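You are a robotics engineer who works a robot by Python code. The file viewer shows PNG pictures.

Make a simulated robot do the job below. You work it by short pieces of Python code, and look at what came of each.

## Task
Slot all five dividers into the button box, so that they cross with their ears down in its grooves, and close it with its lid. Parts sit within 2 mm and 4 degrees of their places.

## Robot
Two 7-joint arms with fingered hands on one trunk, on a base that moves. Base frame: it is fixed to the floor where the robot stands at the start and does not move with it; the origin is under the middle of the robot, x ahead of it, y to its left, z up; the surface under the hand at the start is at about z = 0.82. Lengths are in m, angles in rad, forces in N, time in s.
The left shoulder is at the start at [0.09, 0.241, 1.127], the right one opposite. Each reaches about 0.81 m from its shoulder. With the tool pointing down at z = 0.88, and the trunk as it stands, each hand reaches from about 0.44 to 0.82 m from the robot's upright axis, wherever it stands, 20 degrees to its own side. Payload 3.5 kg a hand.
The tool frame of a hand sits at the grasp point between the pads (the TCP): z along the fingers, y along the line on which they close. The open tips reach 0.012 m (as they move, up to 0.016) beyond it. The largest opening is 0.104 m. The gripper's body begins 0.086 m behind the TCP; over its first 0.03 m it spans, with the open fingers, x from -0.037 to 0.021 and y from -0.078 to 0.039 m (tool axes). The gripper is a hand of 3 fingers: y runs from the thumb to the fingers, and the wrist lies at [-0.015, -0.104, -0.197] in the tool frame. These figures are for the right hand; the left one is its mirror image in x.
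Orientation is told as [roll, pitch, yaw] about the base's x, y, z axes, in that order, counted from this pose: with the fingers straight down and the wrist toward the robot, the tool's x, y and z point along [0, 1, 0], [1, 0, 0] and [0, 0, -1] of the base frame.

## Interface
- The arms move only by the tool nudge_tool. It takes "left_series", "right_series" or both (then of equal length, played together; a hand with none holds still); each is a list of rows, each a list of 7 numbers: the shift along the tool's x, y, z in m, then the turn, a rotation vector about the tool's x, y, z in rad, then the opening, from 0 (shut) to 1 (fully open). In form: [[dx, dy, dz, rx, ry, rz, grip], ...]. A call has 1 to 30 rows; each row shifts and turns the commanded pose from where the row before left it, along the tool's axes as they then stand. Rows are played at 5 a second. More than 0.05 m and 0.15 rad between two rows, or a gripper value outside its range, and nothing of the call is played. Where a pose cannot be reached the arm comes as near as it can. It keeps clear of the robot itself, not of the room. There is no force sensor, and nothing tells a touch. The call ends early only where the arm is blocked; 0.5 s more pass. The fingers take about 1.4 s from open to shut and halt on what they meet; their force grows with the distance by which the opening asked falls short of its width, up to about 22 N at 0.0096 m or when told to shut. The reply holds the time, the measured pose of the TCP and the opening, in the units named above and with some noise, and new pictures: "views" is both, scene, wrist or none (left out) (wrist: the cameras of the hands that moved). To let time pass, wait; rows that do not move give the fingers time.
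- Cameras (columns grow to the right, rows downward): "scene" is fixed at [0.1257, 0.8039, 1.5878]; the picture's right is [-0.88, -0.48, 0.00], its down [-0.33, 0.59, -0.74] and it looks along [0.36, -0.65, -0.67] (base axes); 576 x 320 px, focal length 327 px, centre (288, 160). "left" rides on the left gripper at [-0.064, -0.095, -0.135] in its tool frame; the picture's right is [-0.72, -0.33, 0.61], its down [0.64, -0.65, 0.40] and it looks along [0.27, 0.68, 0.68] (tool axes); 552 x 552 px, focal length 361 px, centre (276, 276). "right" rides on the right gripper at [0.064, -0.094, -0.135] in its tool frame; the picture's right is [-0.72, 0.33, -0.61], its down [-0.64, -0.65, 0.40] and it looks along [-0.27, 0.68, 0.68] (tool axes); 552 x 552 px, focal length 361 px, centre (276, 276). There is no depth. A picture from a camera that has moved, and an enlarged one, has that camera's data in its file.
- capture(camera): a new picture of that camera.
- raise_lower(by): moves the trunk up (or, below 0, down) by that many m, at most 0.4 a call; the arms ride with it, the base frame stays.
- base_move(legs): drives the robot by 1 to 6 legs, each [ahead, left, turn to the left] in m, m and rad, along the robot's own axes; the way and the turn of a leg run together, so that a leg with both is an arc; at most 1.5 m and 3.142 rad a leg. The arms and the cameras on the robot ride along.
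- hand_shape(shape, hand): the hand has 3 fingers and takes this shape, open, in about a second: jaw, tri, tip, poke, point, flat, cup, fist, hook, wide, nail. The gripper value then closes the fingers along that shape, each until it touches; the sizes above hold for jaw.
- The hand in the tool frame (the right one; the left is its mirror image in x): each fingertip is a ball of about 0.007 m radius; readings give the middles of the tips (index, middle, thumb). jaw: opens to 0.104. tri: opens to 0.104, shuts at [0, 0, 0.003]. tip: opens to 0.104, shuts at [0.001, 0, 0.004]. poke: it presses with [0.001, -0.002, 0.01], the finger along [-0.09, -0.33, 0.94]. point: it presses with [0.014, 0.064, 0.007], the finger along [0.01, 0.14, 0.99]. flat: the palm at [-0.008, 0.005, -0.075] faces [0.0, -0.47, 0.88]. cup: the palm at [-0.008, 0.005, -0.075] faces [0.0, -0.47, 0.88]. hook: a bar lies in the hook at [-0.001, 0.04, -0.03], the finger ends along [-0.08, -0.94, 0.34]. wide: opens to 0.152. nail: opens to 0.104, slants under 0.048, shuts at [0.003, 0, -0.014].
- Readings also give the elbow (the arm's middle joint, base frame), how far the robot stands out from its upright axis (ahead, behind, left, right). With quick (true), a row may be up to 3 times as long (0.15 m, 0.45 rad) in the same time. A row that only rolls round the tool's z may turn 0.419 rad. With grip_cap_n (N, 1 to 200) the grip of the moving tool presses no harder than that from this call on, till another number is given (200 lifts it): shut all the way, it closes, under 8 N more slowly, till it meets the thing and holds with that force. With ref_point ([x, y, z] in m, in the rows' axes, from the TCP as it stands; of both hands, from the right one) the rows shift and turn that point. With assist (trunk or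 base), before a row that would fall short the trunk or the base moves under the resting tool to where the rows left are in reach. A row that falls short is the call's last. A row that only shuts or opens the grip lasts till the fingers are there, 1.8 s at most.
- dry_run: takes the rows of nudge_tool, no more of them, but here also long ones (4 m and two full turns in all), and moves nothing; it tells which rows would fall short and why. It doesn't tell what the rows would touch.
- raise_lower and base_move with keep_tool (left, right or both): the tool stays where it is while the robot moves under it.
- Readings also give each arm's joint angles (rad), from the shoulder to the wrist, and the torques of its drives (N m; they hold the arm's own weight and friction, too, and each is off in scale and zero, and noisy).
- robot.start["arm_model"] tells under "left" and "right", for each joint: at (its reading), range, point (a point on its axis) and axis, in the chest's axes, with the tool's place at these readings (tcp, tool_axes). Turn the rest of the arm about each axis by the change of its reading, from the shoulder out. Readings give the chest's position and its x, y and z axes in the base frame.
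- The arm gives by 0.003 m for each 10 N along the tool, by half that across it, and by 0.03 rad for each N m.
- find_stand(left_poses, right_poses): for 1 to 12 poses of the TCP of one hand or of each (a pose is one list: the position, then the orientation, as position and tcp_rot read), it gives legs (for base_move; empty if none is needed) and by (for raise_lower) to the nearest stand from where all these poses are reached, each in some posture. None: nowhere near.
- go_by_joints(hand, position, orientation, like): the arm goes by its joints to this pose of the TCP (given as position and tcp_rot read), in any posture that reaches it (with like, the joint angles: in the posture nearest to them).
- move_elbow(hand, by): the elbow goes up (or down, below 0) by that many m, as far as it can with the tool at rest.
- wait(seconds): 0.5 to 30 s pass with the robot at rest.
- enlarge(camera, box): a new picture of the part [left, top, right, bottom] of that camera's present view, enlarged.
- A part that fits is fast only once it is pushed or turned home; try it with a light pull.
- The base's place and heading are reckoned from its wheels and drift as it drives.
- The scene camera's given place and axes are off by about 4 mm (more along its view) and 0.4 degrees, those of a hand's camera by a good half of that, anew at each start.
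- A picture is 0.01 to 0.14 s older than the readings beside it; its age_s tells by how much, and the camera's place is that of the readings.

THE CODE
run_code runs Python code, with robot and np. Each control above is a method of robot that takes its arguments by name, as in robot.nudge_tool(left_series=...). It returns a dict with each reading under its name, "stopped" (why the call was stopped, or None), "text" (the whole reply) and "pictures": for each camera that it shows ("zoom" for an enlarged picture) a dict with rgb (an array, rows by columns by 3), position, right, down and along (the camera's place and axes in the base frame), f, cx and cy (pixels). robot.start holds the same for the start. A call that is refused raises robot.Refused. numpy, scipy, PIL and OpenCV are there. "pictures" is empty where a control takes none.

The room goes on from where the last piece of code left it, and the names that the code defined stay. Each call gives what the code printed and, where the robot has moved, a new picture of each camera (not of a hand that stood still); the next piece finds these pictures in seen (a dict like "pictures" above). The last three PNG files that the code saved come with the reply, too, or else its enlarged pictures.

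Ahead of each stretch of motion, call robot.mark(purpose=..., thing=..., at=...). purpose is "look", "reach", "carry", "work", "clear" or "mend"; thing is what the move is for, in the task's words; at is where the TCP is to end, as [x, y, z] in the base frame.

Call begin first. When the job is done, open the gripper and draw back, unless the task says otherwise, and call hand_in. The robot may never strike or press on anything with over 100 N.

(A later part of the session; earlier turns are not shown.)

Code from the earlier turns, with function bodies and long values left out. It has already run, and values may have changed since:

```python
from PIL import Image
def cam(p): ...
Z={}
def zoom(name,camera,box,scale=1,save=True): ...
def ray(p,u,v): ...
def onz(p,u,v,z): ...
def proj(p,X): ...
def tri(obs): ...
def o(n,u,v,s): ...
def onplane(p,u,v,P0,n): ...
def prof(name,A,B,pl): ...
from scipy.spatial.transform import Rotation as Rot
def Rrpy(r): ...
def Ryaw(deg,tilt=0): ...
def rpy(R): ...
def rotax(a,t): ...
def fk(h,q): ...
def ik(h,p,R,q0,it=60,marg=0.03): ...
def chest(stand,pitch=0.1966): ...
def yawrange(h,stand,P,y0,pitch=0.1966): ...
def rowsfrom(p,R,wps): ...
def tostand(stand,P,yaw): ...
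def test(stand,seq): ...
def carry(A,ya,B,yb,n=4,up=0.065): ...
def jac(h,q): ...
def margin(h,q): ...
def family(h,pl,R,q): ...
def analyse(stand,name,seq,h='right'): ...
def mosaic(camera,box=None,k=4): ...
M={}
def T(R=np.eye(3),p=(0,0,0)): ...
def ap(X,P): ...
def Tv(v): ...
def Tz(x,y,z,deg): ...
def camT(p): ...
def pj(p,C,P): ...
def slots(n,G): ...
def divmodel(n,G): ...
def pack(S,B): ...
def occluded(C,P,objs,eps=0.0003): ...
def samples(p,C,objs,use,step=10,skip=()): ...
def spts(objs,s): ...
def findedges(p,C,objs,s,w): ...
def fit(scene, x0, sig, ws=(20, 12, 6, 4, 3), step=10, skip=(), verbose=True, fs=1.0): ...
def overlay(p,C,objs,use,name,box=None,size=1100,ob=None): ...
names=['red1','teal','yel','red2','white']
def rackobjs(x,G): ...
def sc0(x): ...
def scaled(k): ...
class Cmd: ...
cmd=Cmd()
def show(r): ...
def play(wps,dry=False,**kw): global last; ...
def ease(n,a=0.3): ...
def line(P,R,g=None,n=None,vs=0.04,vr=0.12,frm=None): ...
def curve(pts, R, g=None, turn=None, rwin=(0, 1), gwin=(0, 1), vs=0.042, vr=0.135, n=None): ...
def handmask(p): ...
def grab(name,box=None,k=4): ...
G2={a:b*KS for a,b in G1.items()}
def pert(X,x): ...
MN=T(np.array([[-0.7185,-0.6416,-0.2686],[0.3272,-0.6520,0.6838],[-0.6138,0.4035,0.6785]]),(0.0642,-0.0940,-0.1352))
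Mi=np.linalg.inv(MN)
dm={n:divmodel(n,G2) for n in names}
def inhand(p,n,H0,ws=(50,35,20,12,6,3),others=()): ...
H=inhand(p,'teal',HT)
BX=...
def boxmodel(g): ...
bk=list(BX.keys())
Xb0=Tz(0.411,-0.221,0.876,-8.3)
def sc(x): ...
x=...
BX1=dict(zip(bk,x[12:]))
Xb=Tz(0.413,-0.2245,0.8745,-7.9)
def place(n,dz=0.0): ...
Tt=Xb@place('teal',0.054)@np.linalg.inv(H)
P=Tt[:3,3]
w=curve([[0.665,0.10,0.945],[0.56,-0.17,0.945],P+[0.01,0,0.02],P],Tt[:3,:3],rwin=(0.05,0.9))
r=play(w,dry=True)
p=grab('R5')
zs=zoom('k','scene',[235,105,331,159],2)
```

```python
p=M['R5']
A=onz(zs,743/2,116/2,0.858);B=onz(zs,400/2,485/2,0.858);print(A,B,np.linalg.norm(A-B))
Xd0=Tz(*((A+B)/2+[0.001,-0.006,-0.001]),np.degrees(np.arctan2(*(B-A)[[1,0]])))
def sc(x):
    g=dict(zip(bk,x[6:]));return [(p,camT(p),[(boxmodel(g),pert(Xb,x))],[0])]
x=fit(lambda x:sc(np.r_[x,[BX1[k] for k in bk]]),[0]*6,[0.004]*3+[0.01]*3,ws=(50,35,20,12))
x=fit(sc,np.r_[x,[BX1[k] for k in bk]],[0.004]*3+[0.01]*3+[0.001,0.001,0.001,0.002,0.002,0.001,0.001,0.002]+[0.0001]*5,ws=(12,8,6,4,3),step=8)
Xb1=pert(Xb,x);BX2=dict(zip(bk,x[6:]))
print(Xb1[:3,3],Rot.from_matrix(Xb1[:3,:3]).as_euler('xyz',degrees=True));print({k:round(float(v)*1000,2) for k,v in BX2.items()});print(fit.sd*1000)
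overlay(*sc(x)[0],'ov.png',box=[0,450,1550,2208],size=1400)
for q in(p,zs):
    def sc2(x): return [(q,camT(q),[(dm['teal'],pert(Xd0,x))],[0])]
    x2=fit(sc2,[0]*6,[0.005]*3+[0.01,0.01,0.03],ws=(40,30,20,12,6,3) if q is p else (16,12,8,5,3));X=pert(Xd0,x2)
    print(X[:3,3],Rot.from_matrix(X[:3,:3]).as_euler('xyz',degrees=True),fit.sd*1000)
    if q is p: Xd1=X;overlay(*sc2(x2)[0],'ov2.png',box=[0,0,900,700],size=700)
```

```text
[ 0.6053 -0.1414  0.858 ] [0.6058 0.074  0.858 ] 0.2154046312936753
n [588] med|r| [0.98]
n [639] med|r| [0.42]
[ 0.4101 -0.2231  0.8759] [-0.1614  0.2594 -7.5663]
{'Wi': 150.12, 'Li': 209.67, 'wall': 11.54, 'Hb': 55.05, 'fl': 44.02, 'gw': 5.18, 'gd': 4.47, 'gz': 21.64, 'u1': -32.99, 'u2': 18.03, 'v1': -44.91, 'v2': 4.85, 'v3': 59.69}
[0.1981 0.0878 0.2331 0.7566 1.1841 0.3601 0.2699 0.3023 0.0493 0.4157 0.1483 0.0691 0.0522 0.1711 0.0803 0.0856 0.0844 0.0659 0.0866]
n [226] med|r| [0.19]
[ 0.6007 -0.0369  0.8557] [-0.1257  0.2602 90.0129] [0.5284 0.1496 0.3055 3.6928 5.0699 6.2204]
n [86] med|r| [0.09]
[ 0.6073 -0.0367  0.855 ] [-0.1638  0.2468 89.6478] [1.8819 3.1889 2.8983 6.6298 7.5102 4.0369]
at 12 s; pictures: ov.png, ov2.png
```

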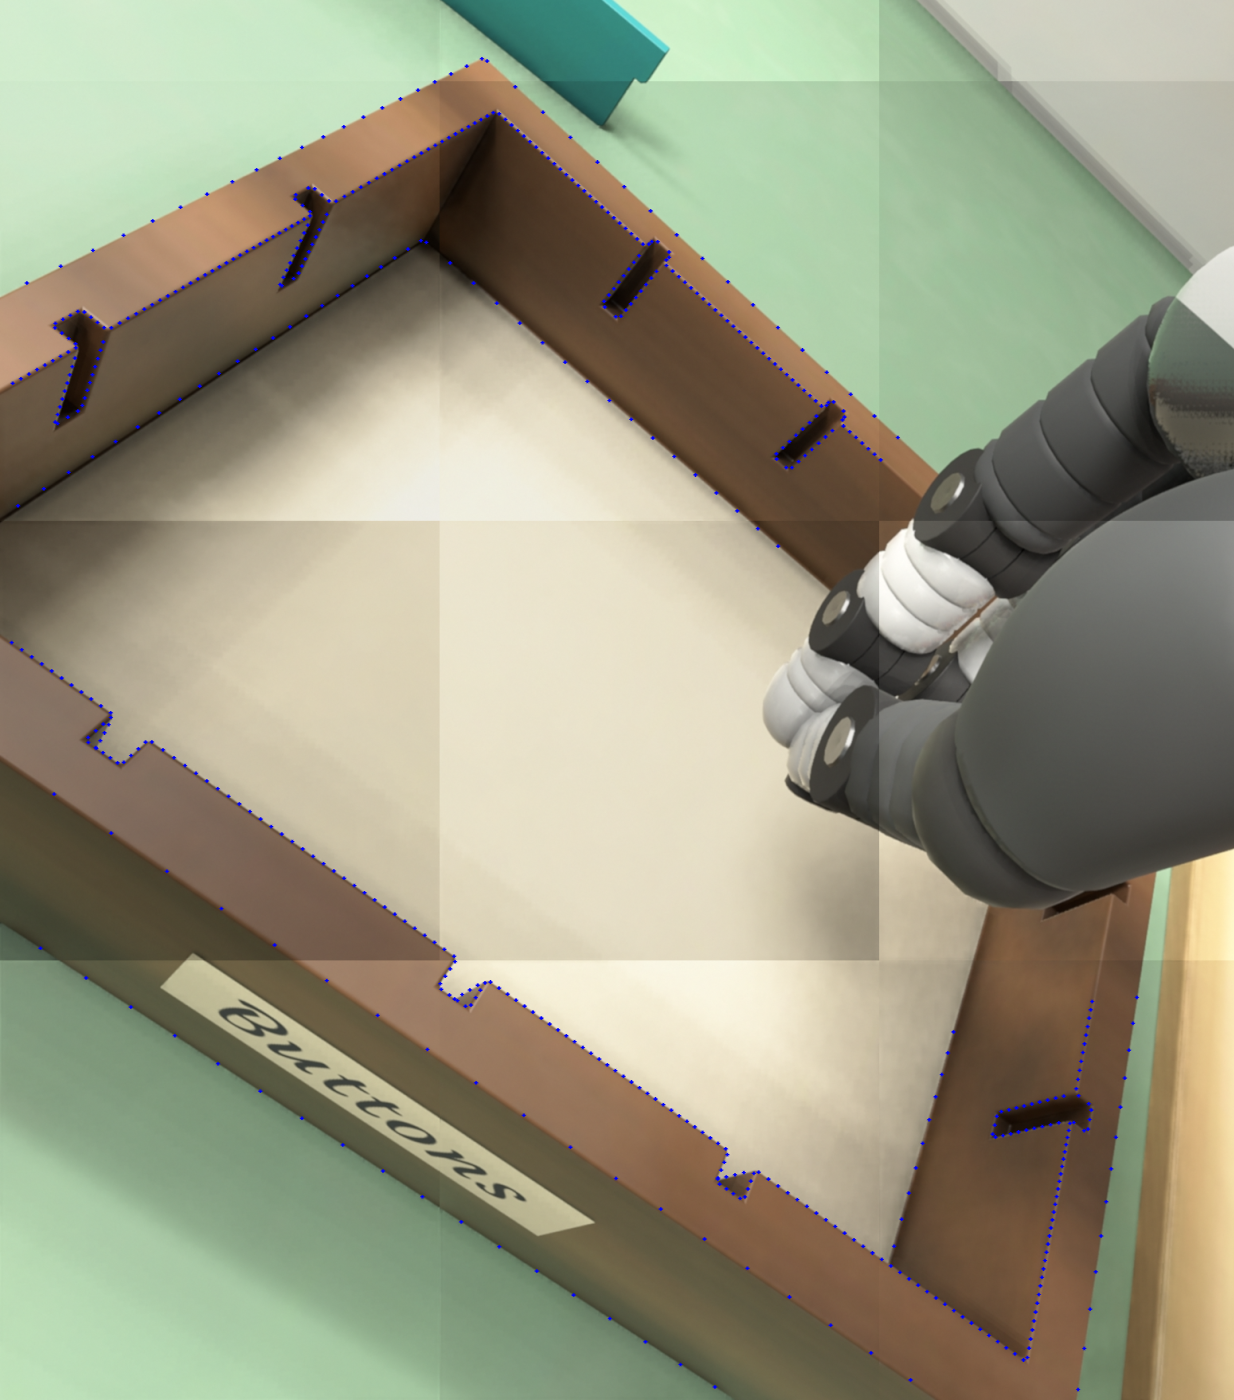

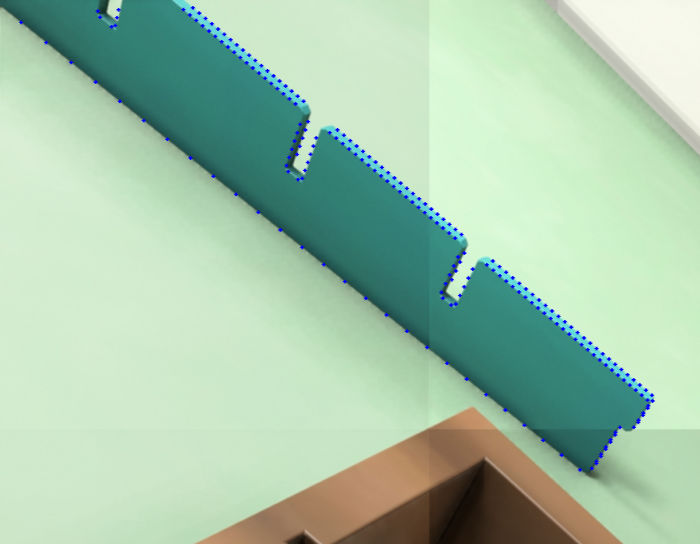

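```python
def toolpt(p,u,v,xp):
    q=dict(p);q.update(position=MN[:3,3],right=MN[:3,0],down=MN[:3,1],along=MN[:3,2])
    return onplane(q,u,v,np.array([xp,0,0]),np.array([1,0,0]))
k=1.656
for nm,pts in(('R3',[(645,393,0.013),(728,305,0.014),(622,522,0.009)]),('R2',[(660,348,0.015),(740,260,0.016),(592,595,0.009),(637,423,0.0067),(695,466,-0.0108)])):
    for u,v,xp in pts: print(nm,u,v,toolpt(M[nm],u*k,v*k,xp))
Image.fromarray(np.hstack([M['R3']['rgb'][400:1100,880:1480],M['R4']['rgb'][552:1252,880:1480]])).save('m.png')
zoom('k','left',[460,110,552,270],1.5);
```

```text
R3 645 393 [ 0.013   0.0157 -0.0098]
R3 728 305 [ 0.014   0.0286 -0.0304]
R3 622 522 [ 0.009  -0.0156 -0.0164]
R2 660 348 [ 0.015   0.0265 -0.0112]
R2 740 260 [ 0.016   0.0404 -0.0312]
R2 592 595 [ 0.009  -0.0304 -0.0174]
R2 637 423 [0.0067 0.0183 0.0022]
R2 695 466 [-0.0108  0.0206  0.0035]
at 12 s; pictures: m.png, k.png
```

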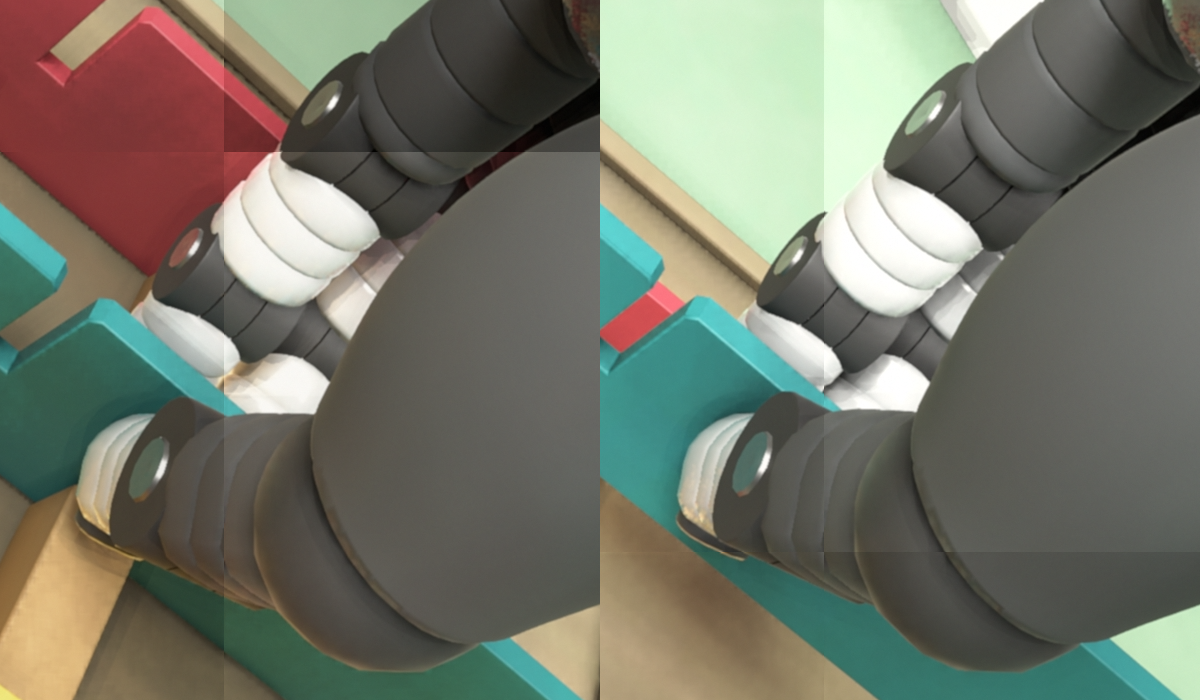

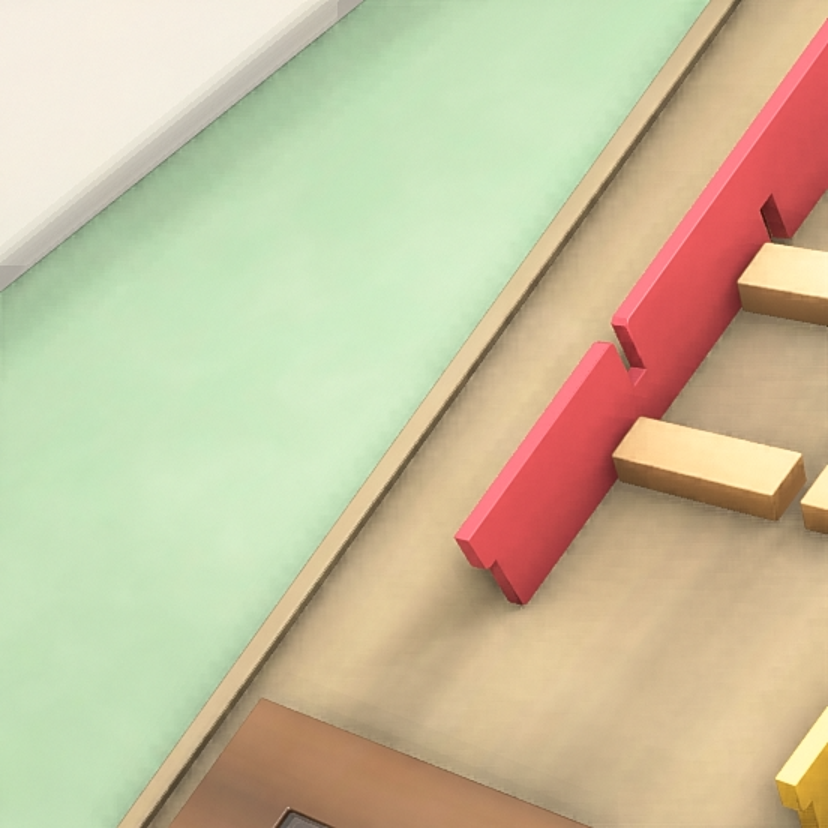

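```python
Pd=np.array([0.6015-0.0012,-0.037-0.013,0.0])
robot.mark(purpose='mend',thing='teal divider',at=[float(Pd[0]),float(Pd[1]),0.846])
w=curve([[0.46,-0.17,0.935],Pd+[-0.01,-0.01,0.925],Pd+[0,0,0.882]],Ryaw(0),g=0.17,rwin=(0,0.8),gwin=(0,0.5))
r=play(w,dry=True)
if 'every row' in r['text']:
    play(w)
    p=grab('R6',[0,138,414,552])
    def fitdiv(p,n,X0,sig=(0.005,0.01),ws=(50,35,20,12,6,3),others=()):
        C=camT(p)
        def sc(x): return [(p,C,[(dm[n],pert(X0,x))]+list(others),[0])]
        x=fit(sc,[0]*6,[sig[0]]*3+[sig[1]]*3,ws=ws);X=pert(X0,x);fitdiv.sc=sc(x)[0]
        Hh=MN@np.linalg.inv(C)@X
        print(n,'world',X[:3,3],Rot.from_matrix(X[:3,:3]).as_euler('xyz',degrees=True).round(2),'| in tool mm',(Hh[:3,3]*1000).round(2),np.degrees(Rot.from_matrix(Hh[:3,:3]@np.diag([1,-1,-1.])).as_rotvec()).round(2))
        return X,Hh
    X,Hh=fitdiv(p,'teal',Tz(0.6015,-0.037,0.8555,90))
    overlay(*fitdiv.sc,'ov.png',size=900)
```

```text
9 rows: every row is in reach
t 14.9 stopped None pos [0.602, -0.0512, 0.8807] rot [-0.11  0.17 -0.23] w 0.0159
  cmd [ 0.6003 -0.05    0.882 ] [-0.  0. -0.] q [1.059, 0.927, -0.798, 1.845, 0.808, -1.339, 0.703] elbow [0.2733, -0.2227, 1.0158] chest [0.0917, 0.2474, 1.1332]
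  tips [[0.006, 0.0162, 0.0047], [-0.0103, 0.0157, 0.0044], [-0.0002, -0.0167, 0.0031]] tq [10.94, 5.34, 5.51, 3.35, -0.16, 0.32, 0.19]
n [239] med|r| [0.13]
teal world [ 0.604  -0.0363  0.8564] [ 0.09  0.14 90.24] | in tool mm [13.36  2.9  26.26] [-0.11 -0.16 -0.35]
at 15 s; pictures: scene, right, ov.png
```

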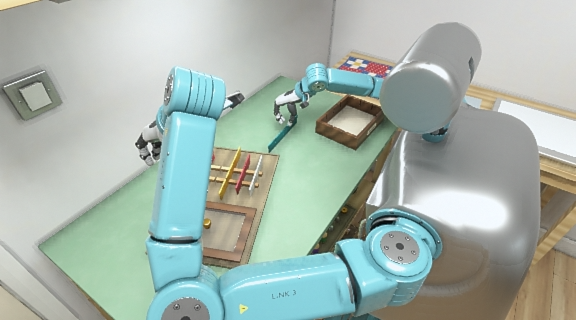

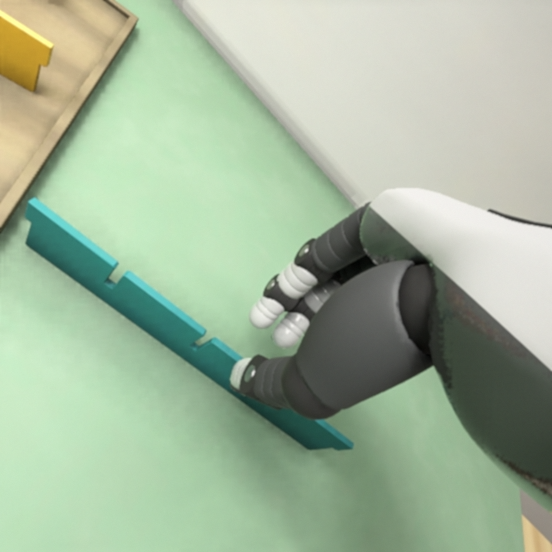

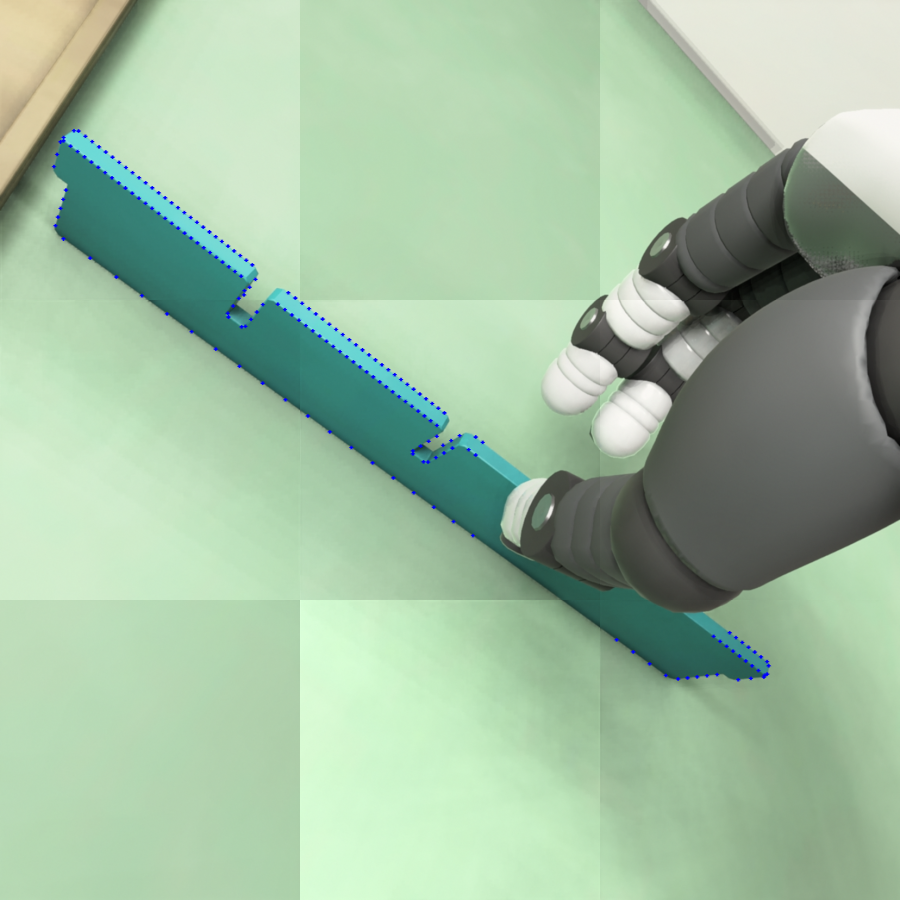

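```python
Rx=lambda d:Rot.from_euler('x',d,degrees=True).as_matrix()
Rzd=lambda d:Rot.from_euler('z',d,degrees=True).as_matrix()
def Hdes(s,depth=0.014,tilt=4.5,yaw=0.0,yc=0.0012):
    return T(np.eye(3),(0,yc,0.0035))@T(Rx(tilt)@Rzd(yaw)@np.diag([1,-1,-1.]),(0,0,0))@T(np.eye(3),(-s,0,depth))
def target(Hnow,Hwant):
    D=Hnow@np.linalg.inv(Hwant);return T(cmd.R,cmd.p)@D
Tg=target(Hh,Hdes(-0.013,yaw=0.5));print(Tg[:3,3],np.degrees(rpy(Tg[:3,:3])))
w=[(Tg[:3,3]+[0,0,dz],Rot.from_rotvec(Rot.from_matrix(Tg[:3,:3]@cmd.R.T).as_rotvec()*f).as_matrix()@cmd.R,0.17) for dz,f in((0.031,0.6),(0.02,1),(0.008,1),(0.0,1))]
w+=[(Tg[:3,3],Tg[:3,:3],0.008)]
play(w,grip_cap_n=8)
p=grab('R7',[0,100,414,514])
X,Hh=fitdiv(p,'teal',X,sig=(0.003,0.03))
overlay(*fitdiv.sc,'ov.png',size=900);
```

```text
[ 0.6018 -0.0497  0.8452] [-0.158  -4.6095  0.86  ]
t 17.2 stopped None pos [0.6031, -0.0508, 0.8454] rot [-0.11 -4.64  0.97] w 0.0022
  cmd [ 0.6018 -0.0497  0.8452] [-0.16 -4.61  0.86] q [0.939, 0.949, -0.808, 1.869, 0.679, -1.178, 0.747] elbow [0.2562, -0.2268, 0.9995] chest [0.0917, 0.2474, 1.1331]
  tips [[0.0056, 0.0071, 0.0038], [-0.0106, 0.0077, 0.003], [-0.0002, -0.0062, 0.0029]] tq [9.92, 5.82, 5.93, 3.8, -0.25, 0.29, 0.24]
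n [242] med|r| [0.26]
teal world [ 0.6051 -0.0357  0.8567] [ 0.43  0.84 89.89] | in tool mm [ 12.99   3.83 -10.56] [ 4.9  -0.75  0.91]
at 17 s; pictures: scene, right, ov.png
```

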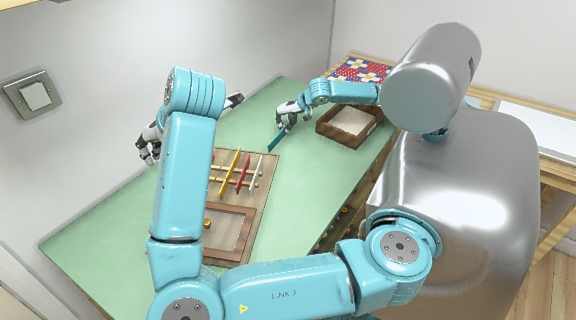

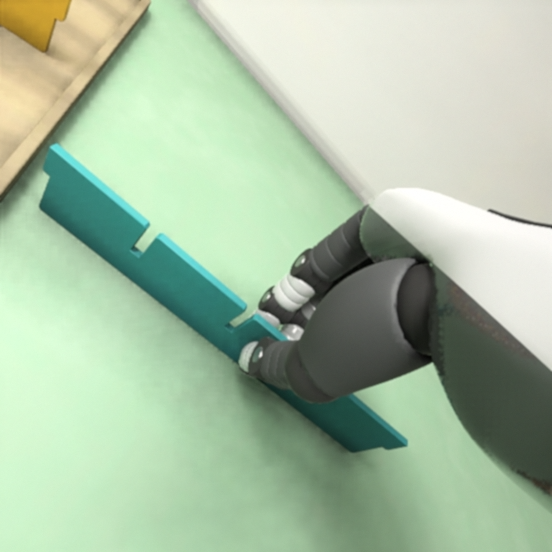

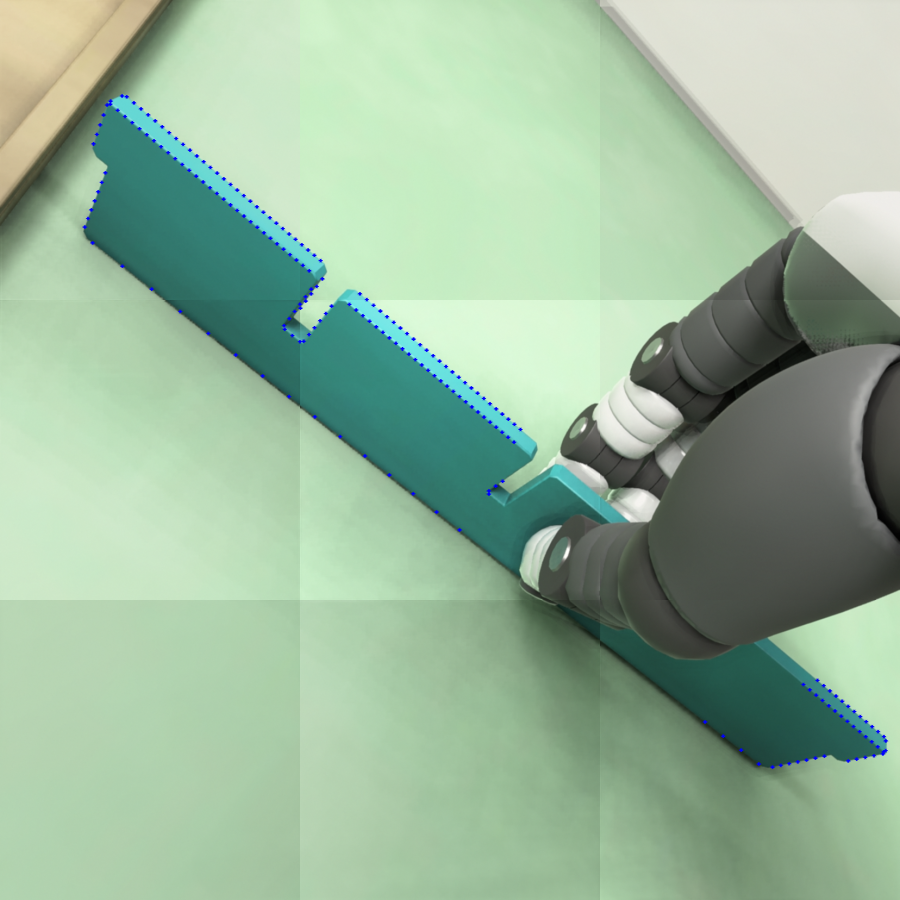

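```python
play([(cmd.p+[0,0,0.002],cmd.R,cmd.g),(cmd.p+[0,0,0.005],cmd.R,cmd.g)])
p=grab('R8',[0,100,414,514]);H=inhand(p,'teal',Hh)
last=robot.wait(seconds=3);show(last)
p=grab('R9',[0,100,414,514]);H=inhand(p,'teal',H)
```

```text
t 17.9 stopped None pos [0.6015, -0.0504, 0.8507] rot [-0.11 -4.64  0.97] w 0.0022
  cmd [ 0.6018 -0.0497  0.8502] [-0.16 -4.61  0.86] q [0.948, 0.951, -0.803, 1.876, 0.688, -1.19, 0.745] elbow [0.256, -0.2266, 1.0037] chest [0.0917, 0.2474, 1.1332]
  tips [[0.005, 0.0068, 0.0038], [-0.0106, 0.0077, 0.003], [-0.0002, -0.0062, 0.0029]] tq [10.68, 5.87, 6.04, 3.96, -0.19, 0.22, 0.19]
n [241] med|r| [0.27]
teal in tool: pos mm [ 12.86   3.85 -10.67] rot deg [ 4.39 -0.53  1.17] sd [0.07 0.08 0.1 ] [0.13 0.06 0.05]
t 20.9 stopped None pos [0.6015, -0.0504, 0.8505] rot [-0.11 -4.64  0.97] w 0.0022
  cmd [ 0.6018 -0.0497  0.8502] [-0.16 -4.61  0.86] q [0.948, 0.951, -0.803, 1.876, 0.688, -1.19, 0.745] elbow [0.256, -0.2266, 1.0037] chest [0.0917, 0.2474, 1.1332]
  tips [[0.005, 0.0064, 0.0033], [-0.0106, 0.0077, 0.003], [-0.0009, -0.0064, 0.0028]] tq [10.15, 5.55, 5.76, 3.88, -0.2, 0.32, 0.23]
n [241] med|r| [0.25]
teal in tool: pos mm [ 12.66   3.65 -10.7 ] rot deg [ 4.32 -0.44  0.54] sd [0.07 0.08 0.1 ] [0.13 0.06 0.05]
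at 21 s; pictures: scene, right, 226_zoom.png, 227_zoom.png, 228_zoom.png
```

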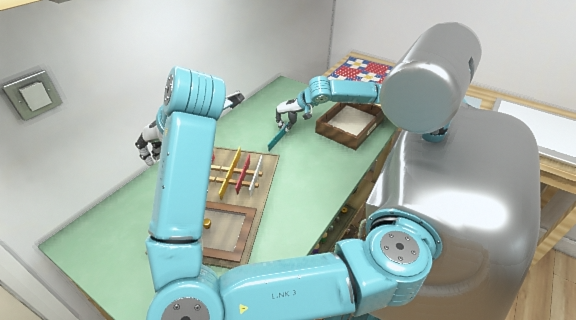

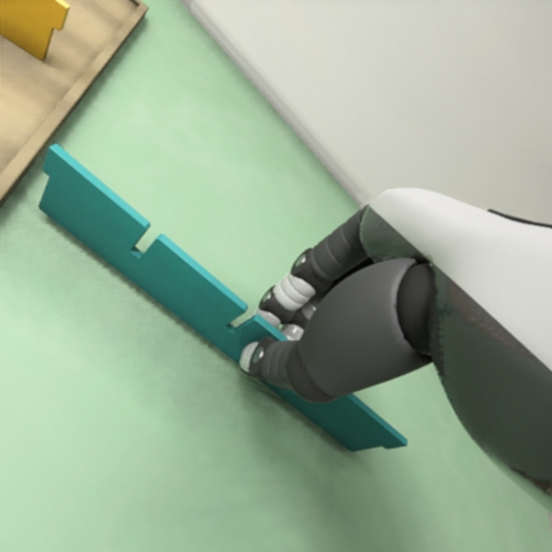

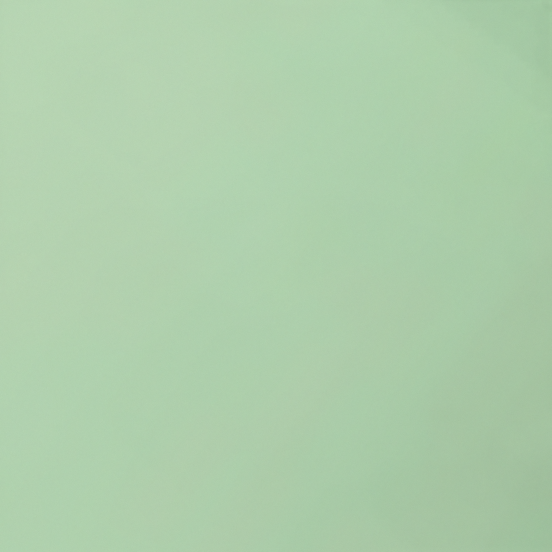

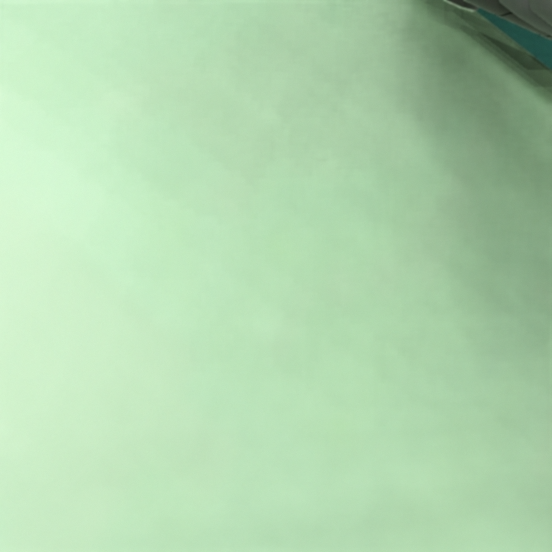

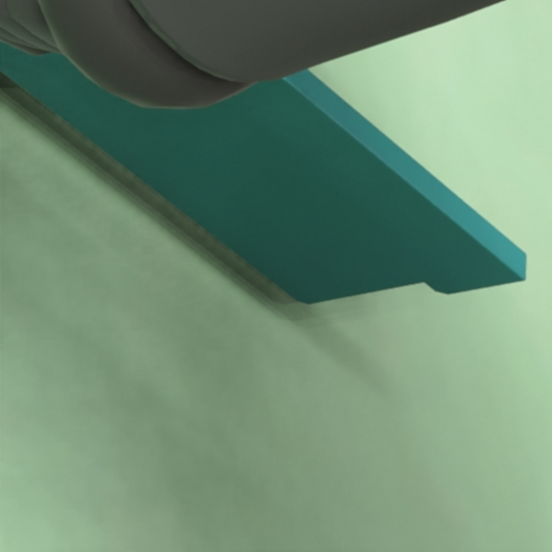

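```python
BX1=BX2;bm=boxmodel(BX2)
def level(X):
    return Tz(*X[:3,3],np.degrees(np.arctan2(X[1,0],X[0,0])))
p=M['R5'];XbC=level(p['cmd']@MN@np.linalg.inv(camT(p))@Xb1);print(XbC[:3,3],np.degrees(np.arctan2(XbC[1,0],XbC[0,0])))
Xbw=level(Xb1)
def rel(p,n,H0,Xb0,placed=(),ws=(50,35,20,12,6,3),name='ov.png'):
    # fits held divider (tool frame) and box (world) in one wrist mosaic
    C=camT(p);Tl=C@Mi
    def sc(x):
        Xb_=pert(Xb0,x[6:]);return [(p,C,[(dm[n],Tl@pert(H0,x)),(bm,Xb_)]+[(dm[k],Xb_@PL[k]) for k in placed],[0,1])]
    x=fit(sc,[0]*12,[0.002]*3+[0.03,0.03,0.03]+[0.003]*3+[0.006,0.006,0.01],ws=ws)
    H=pert(H0,x);Xb_=pert(Xb0,x[6:]);rel.sc=sc(x)[0]
    D=np.linalg.inv(Xb_)@Tl@H
    E=np.linalg.inv(place(n))@D;L=(G2['Ll'] if n in('teal','yel') else G2['Ls'])/2
    print(n,'in tool',(H[:3,3]*1000).round(2),np.degrees(Rot.from_matrix(H[:3,:3]@np.diag([1,-1,-1.])).as_rotvec()).round(2),'box',Xb_[:3,3],Rot.from_matrix(Xb_[:3,:3]).as_euler('xyz',degrees=True).round(2))
    print('  err vs seat: mm',(E[:3,3]*1000).round(2),'deg',np.degrees(Rot.from_matrix(E[:3,:3]).as_rotvec()).round(2),'ear A',(ap(E,[-L,0,-G2['eh']])-[-L,0,-G2['eh']]).round(5)*1000,'ear B',(ap(E,[L,0,-G2['eh']])-[L,0,-G2['eh']]).round(5)*1000,'bottom',(ap(E,[0,0,-G2['H']])-[0,0,-G2['H']]).round(5)*1000)
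    if name: overlay(p,C,rel.sc[2],[0,1],name,size=1100)
    return H,Xb_,T(cmd.R,cmd.p)@np.linalg.inv(Tl)@Xb_
PL={n:place(n) for n in names}
robot.mark(purpose='carry',thing='teal divider',at=[0.378,-0.233,0.857])
Tt=XbC@place('teal',0.051)@np.linalg.inv(H);P=Tt[:3,3];print(P,np.degrees(rpy(Tt[:3,:3])))
w=curve([cmd.p+[0,0,0.075],(cmd.p+P)/2*[1,1,0]+[0.02,-0.02,0.935],P+[0.005,0,0.022],P],Tt[:3,:3],rwin=(0.1,0.9),vs=0.034)
r=play(w,dry=True)
if 'every row' in r['text']:
    play(w);p=grab('R10',[0,100,414,552])
    H,Xbw,XbC=rel(p,'teal',H,Xbw)
```

```text
[ 0.4115 -0.2242  0.8751] -7.442363942880644
[ 0.3746 -0.232   0.9069] [ 0.4192 -4.32   -6.9144]
13 rows: every row is in reach
t 24.0 stopped None pos [0.3746, -0.2314, 0.9092] rot [ 0.4  -4.07 -6.65] w 0.0022
  cmd [ 0.3746 -0.232   0.9069] [ 0.42 -4.32 -6.91] q [0.908, 2.183, -1.199, 2.328, 1.052, -0.361, 0.838] elbow [0.0202, -0.2518, 1.2461] chest [0.0927, 0.2478, 1.1314]
  tips [[0.005, 0.0064, 0.0033], [-0.0106, 0.0077, 0.003], [-0.0009, -0.0064, 0.0028]] tq [2.16, 8.57, 4.97, 0.47, -0.04, 0.16, 0.18]
n [756] med|r| [0.28]
teal in tool [ 12.53   3.6  -10.53] [ 4.09 -0.51  0.17] box [ 0.4122 -0.2225  0.8755] [-0.02  0.13 -7.5 ]
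  err vs seat: mm [-0.3  -1.18 52.32] deg [-0.28 -0.01  0.61] ear A [-0.29 -2.4  52.3 ] ear B [-0.3  -0.09 52.34] bottom [-0.29 -1.35 52.32]
at 24 s; pictures: scene, right, ov.png
```

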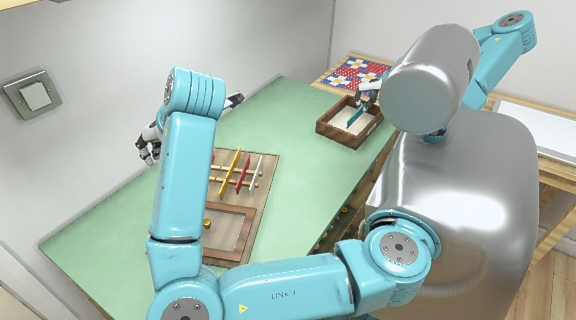

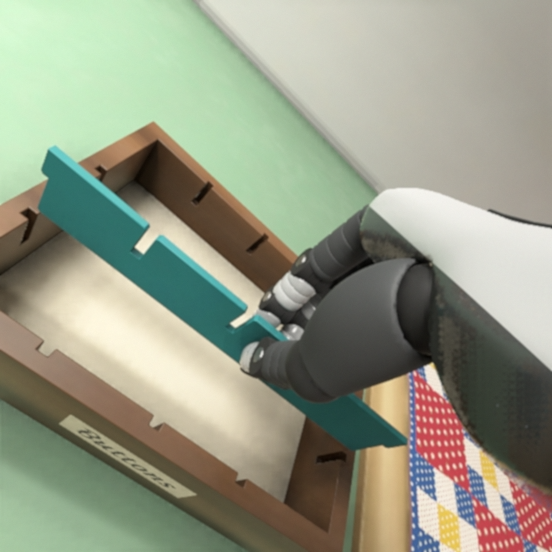

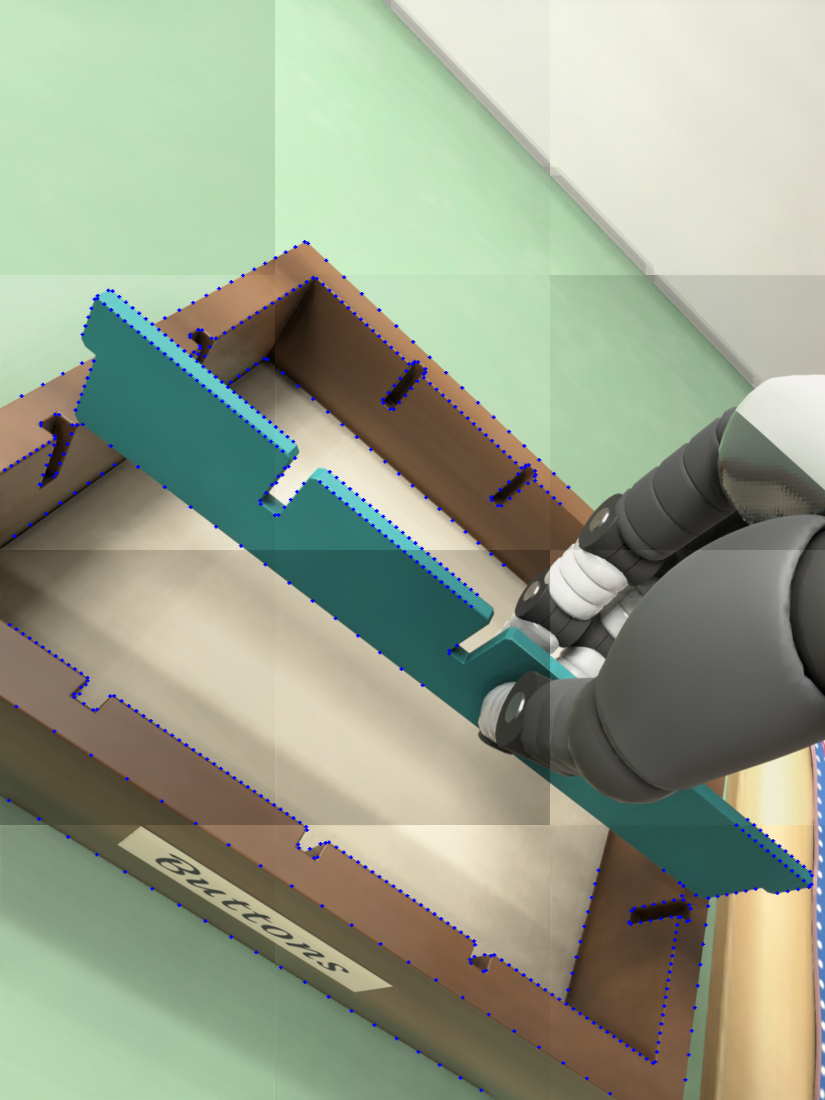

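```python
def goto_rel(n,dzs,H,XbC,**kw):
    w=[]
    for dz in dzs:
        Tt=XbC@place(n,dz)@np.linalg.inv(H);w.append((Tt[:3,3],Tt[:3,:3],cmd.g))
    return play(w,**kw)
goto_rel('teal',[0.049,0.042,0.034,0.027,0.0238],H,XbC)
p=grab('R11',[0,100,414,552]);H,Xbw,XbC=rel(p,'teal',H,Xbw,ws=(20,12,6,3))
```

```text
t 25.5 stopped None pos [0.3724, -0.2312, 0.8793] rot [ 0.46 -4.07 -7.56] w 0.0022
  cmd [ 0.3732 -0.2316  0.8784] [ 0.41 -4.04 -7.53] q [1.016, 2.108, -1.351, 2.321, 0.853, -0.403, 0.951] elbow [0.0199, -0.2658, 1.2219] chest [0.0927, 0.2478, 1.1314]
  tips [[0.005, 0.0064, 0.0033], [-0.0106, 0.0077, 0.003], [-0.0009, -0.0064, 0.0028]] tq [2.96, 7.48, 4.64, 0.8, -0.12, 0.08, 0.27]
n [808] med|r| [0.32]
teal in tool [ 12.53   3.39 -10.66] [ 4.02 -0.6  -0.21] box [ 0.4111 -0.2234  0.8761] [-0.14  0.14 -7.54]
  err vs seat: mm [-0.82  0.94 22.94] deg [-0.29  0.13  0.21] ear A [-0.85  0.48 23.19] ear B [-0.86  1.26 22.7 ] bottom [-0.9   0.76 22.95]
at 26 s; pictures: scene, right, ov.png
```

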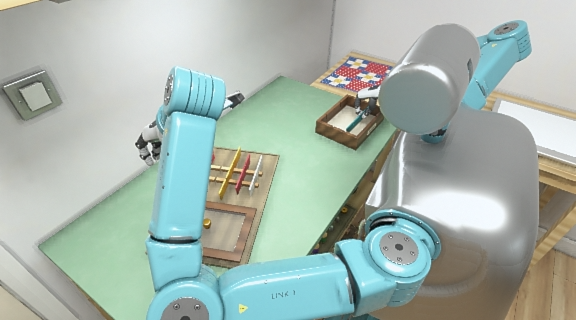

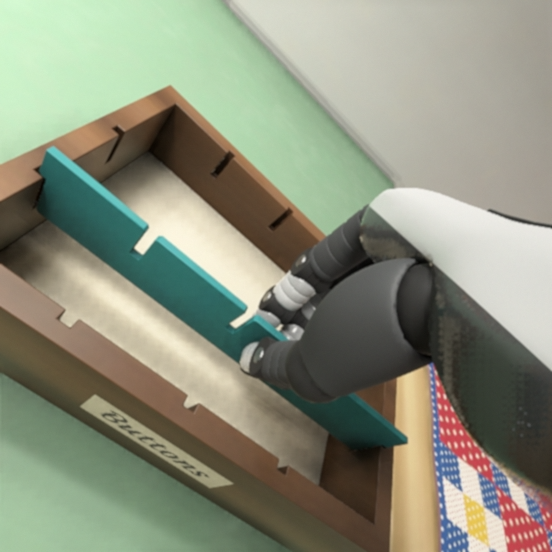

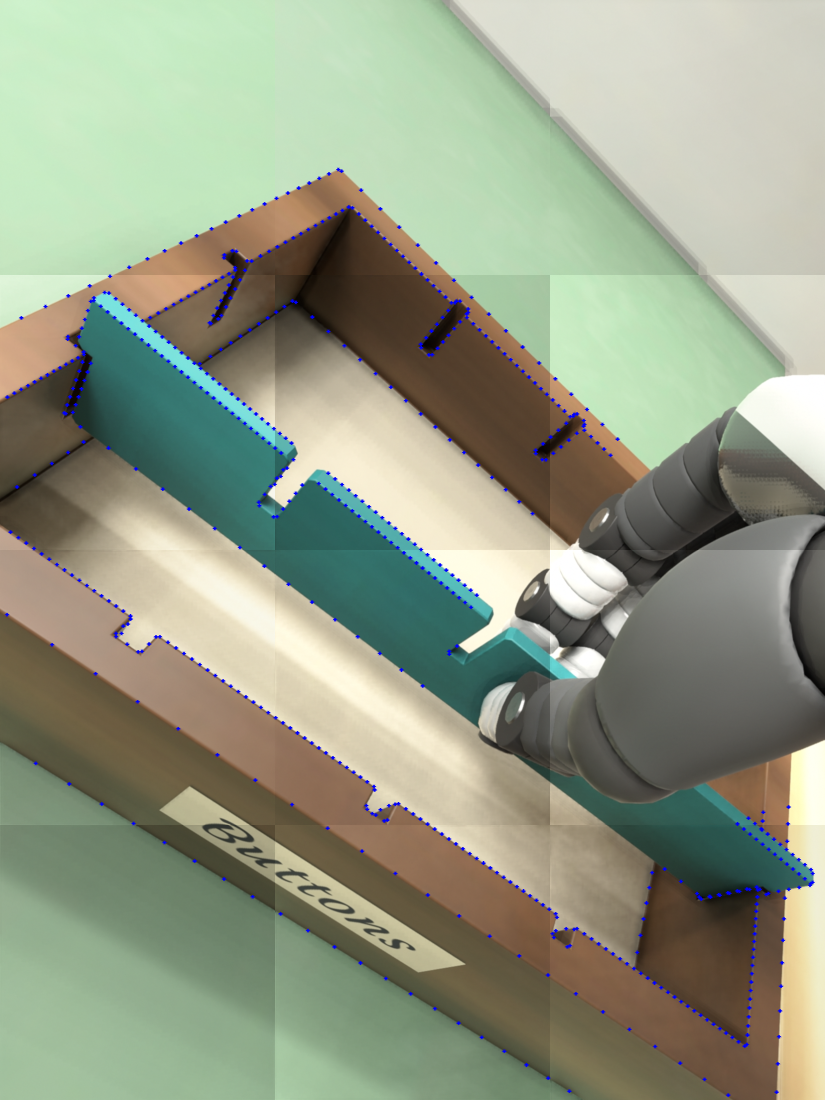

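```python
goto_rel('teal',[0.0229,0.0224,0.0205,0.0178],H,XbC)
p=grab('R12',[0,100,414,552]);H,Xbw,XbC=rel(p,'teal',H,Xbw,ws=(20,12,6,3))
Image.fromarray(np.hstack([p['rgb'][480:880,60:460],p['rgb'][1500:1900,1256:1656]])).resize((1200,600)).save('m.png')
```

```text
t 26.6 stopped None pos [0.3748, -0.2319, 0.8744] rot [ 0.74 -3.78 -7.45] w 0.0022
  cmd [ 0.3741 -0.2308  0.8733] [ 0.54 -3.76 -7.75] q [1.014, 2.089, -1.358, 2.311, 0.848, -0.405, 0.958] elbow [0.0248, -0.2711, 1.2164] chest [0.0927, 0.2477, 1.1314]
  tips [[0.005, 0.0064, 0.0033], [-0.0107, 0.0081, 0.0035], [-0.0009, -0.0064, 0.0028]] tq [2.99, 7.98, 4.65, 0.46, -0.17, 0.31, 0.3]
n [817] med|r| [0.34]
teal in tool [ 12.26   3.33 -10.98] [3.97 0.15 0.07] box [ 0.4118 -0.2227  0.8752] [-0.09  0.07 -7.42]
  err vs seat: mm [ 0.02 -0.54 18.19] deg [-0.01 -1.02 -0.03] ear A [ 0.28 -0.5  16.27] ear B [ 0.25 -0.59 20.12] bottom [ 0.65 -0.55 18.2 ]
at 27 s; pictures: scene, right, ov.png, m.png
```

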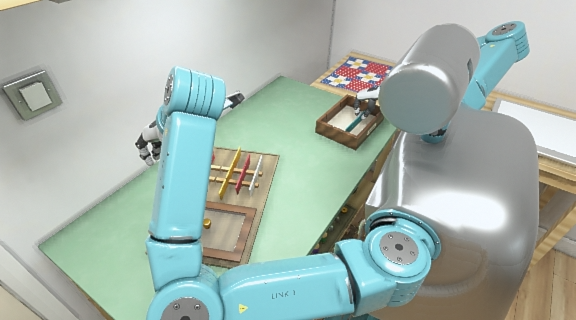

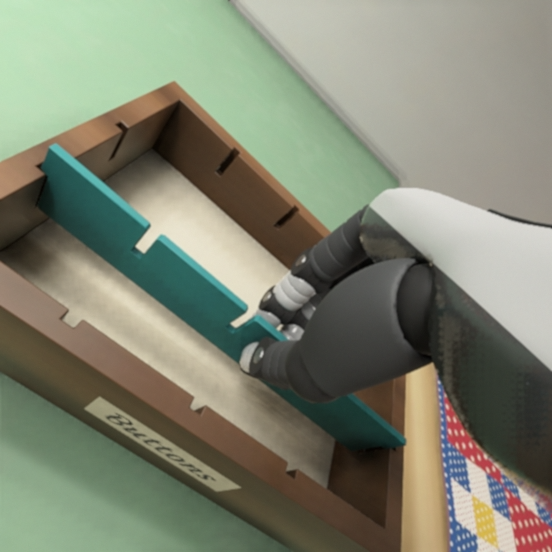

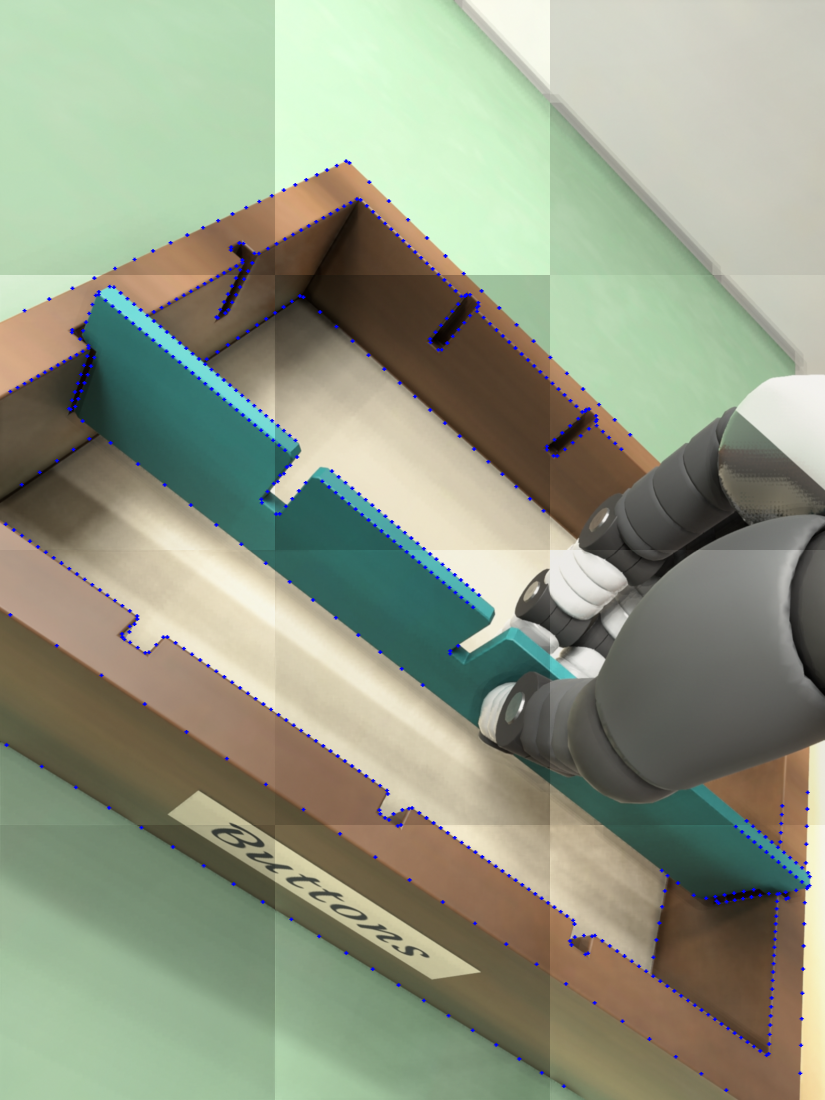

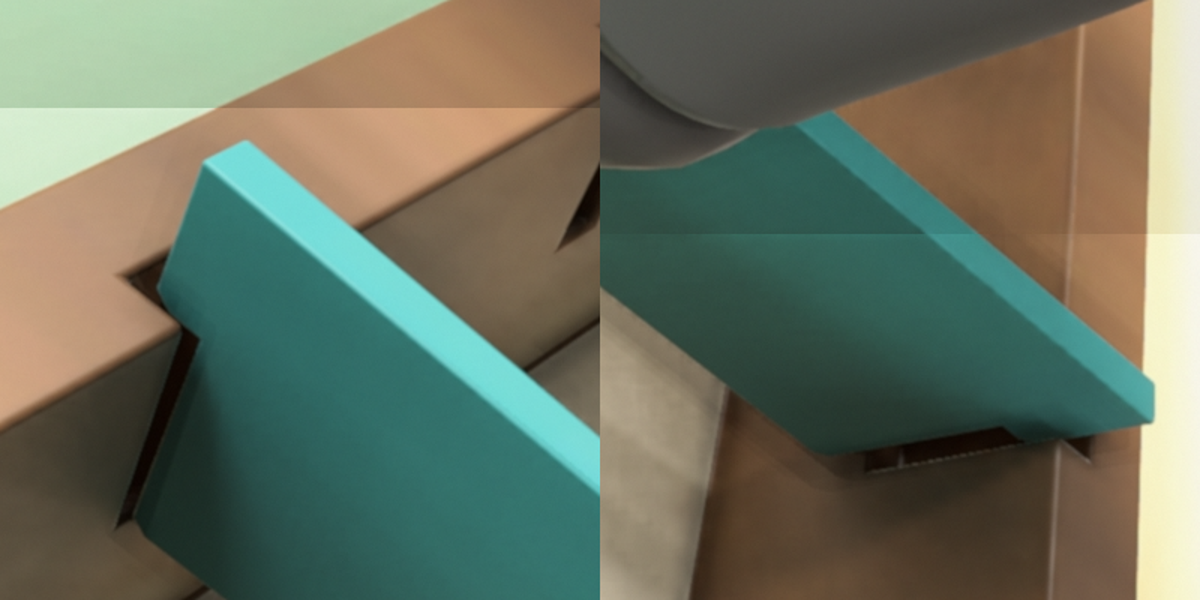

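```python
goto_rel('teal',[0.0182,0.0165,0.0135,0.0105],H,XbC)
p=grab('R13',[0,100,414,552]);H,Xbw,XbC=rel(p,'teal',H,Xbw,ws=(20,12,6,3),name=None)
Image.fromarray(np.hstack([p['rgb'][380:880,60:560],p['rgb'][1450:1950,1156:1656]])).resize((1200,600)).save('m.png')
```

```text
t 27.9 stopped None pos [0.3743, -0.2315, 0.8678] rot [-0.4  -4.07 -7.39] w 0.0022
  cmd [ 0.3735 -0.231   0.8658] [-0.49 -3.75 -7.65] q [1.054, 2.072, -1.407, 2.316, 0.77, -0.433, 0.998] elbow [0.023, -0.2702, 1.2088] chest [0.0927, 0.2478, 1.1314]
  tips [[0.005, 0.0064, 0.0033], [-0.0107, 0.0081, 0.0035], [-0.0009, -0.0064, 0.0028]] tq [3.19, 7.71, 4.78, 1.0, -0.18, 0.14, 0.34]
n [838] med|r| [0.35]
teal in tool [ 12.41   3.3  -10.84] [ 3.88 -0.39 -0.05] box [ 0.4111 -0.2235  0.8756] [-0.04  0.08 -7.61]
  err vs seat: mm [-0.16  0.24 10.35] deg [-0.26  0.66  0.04] ear A [-0.31  0.1  11.59] ear B [-0.32  0.26  9.11] bottom [-0.57  0.08 10.35]
at 28 s; pictures: scene, right, m.png
```

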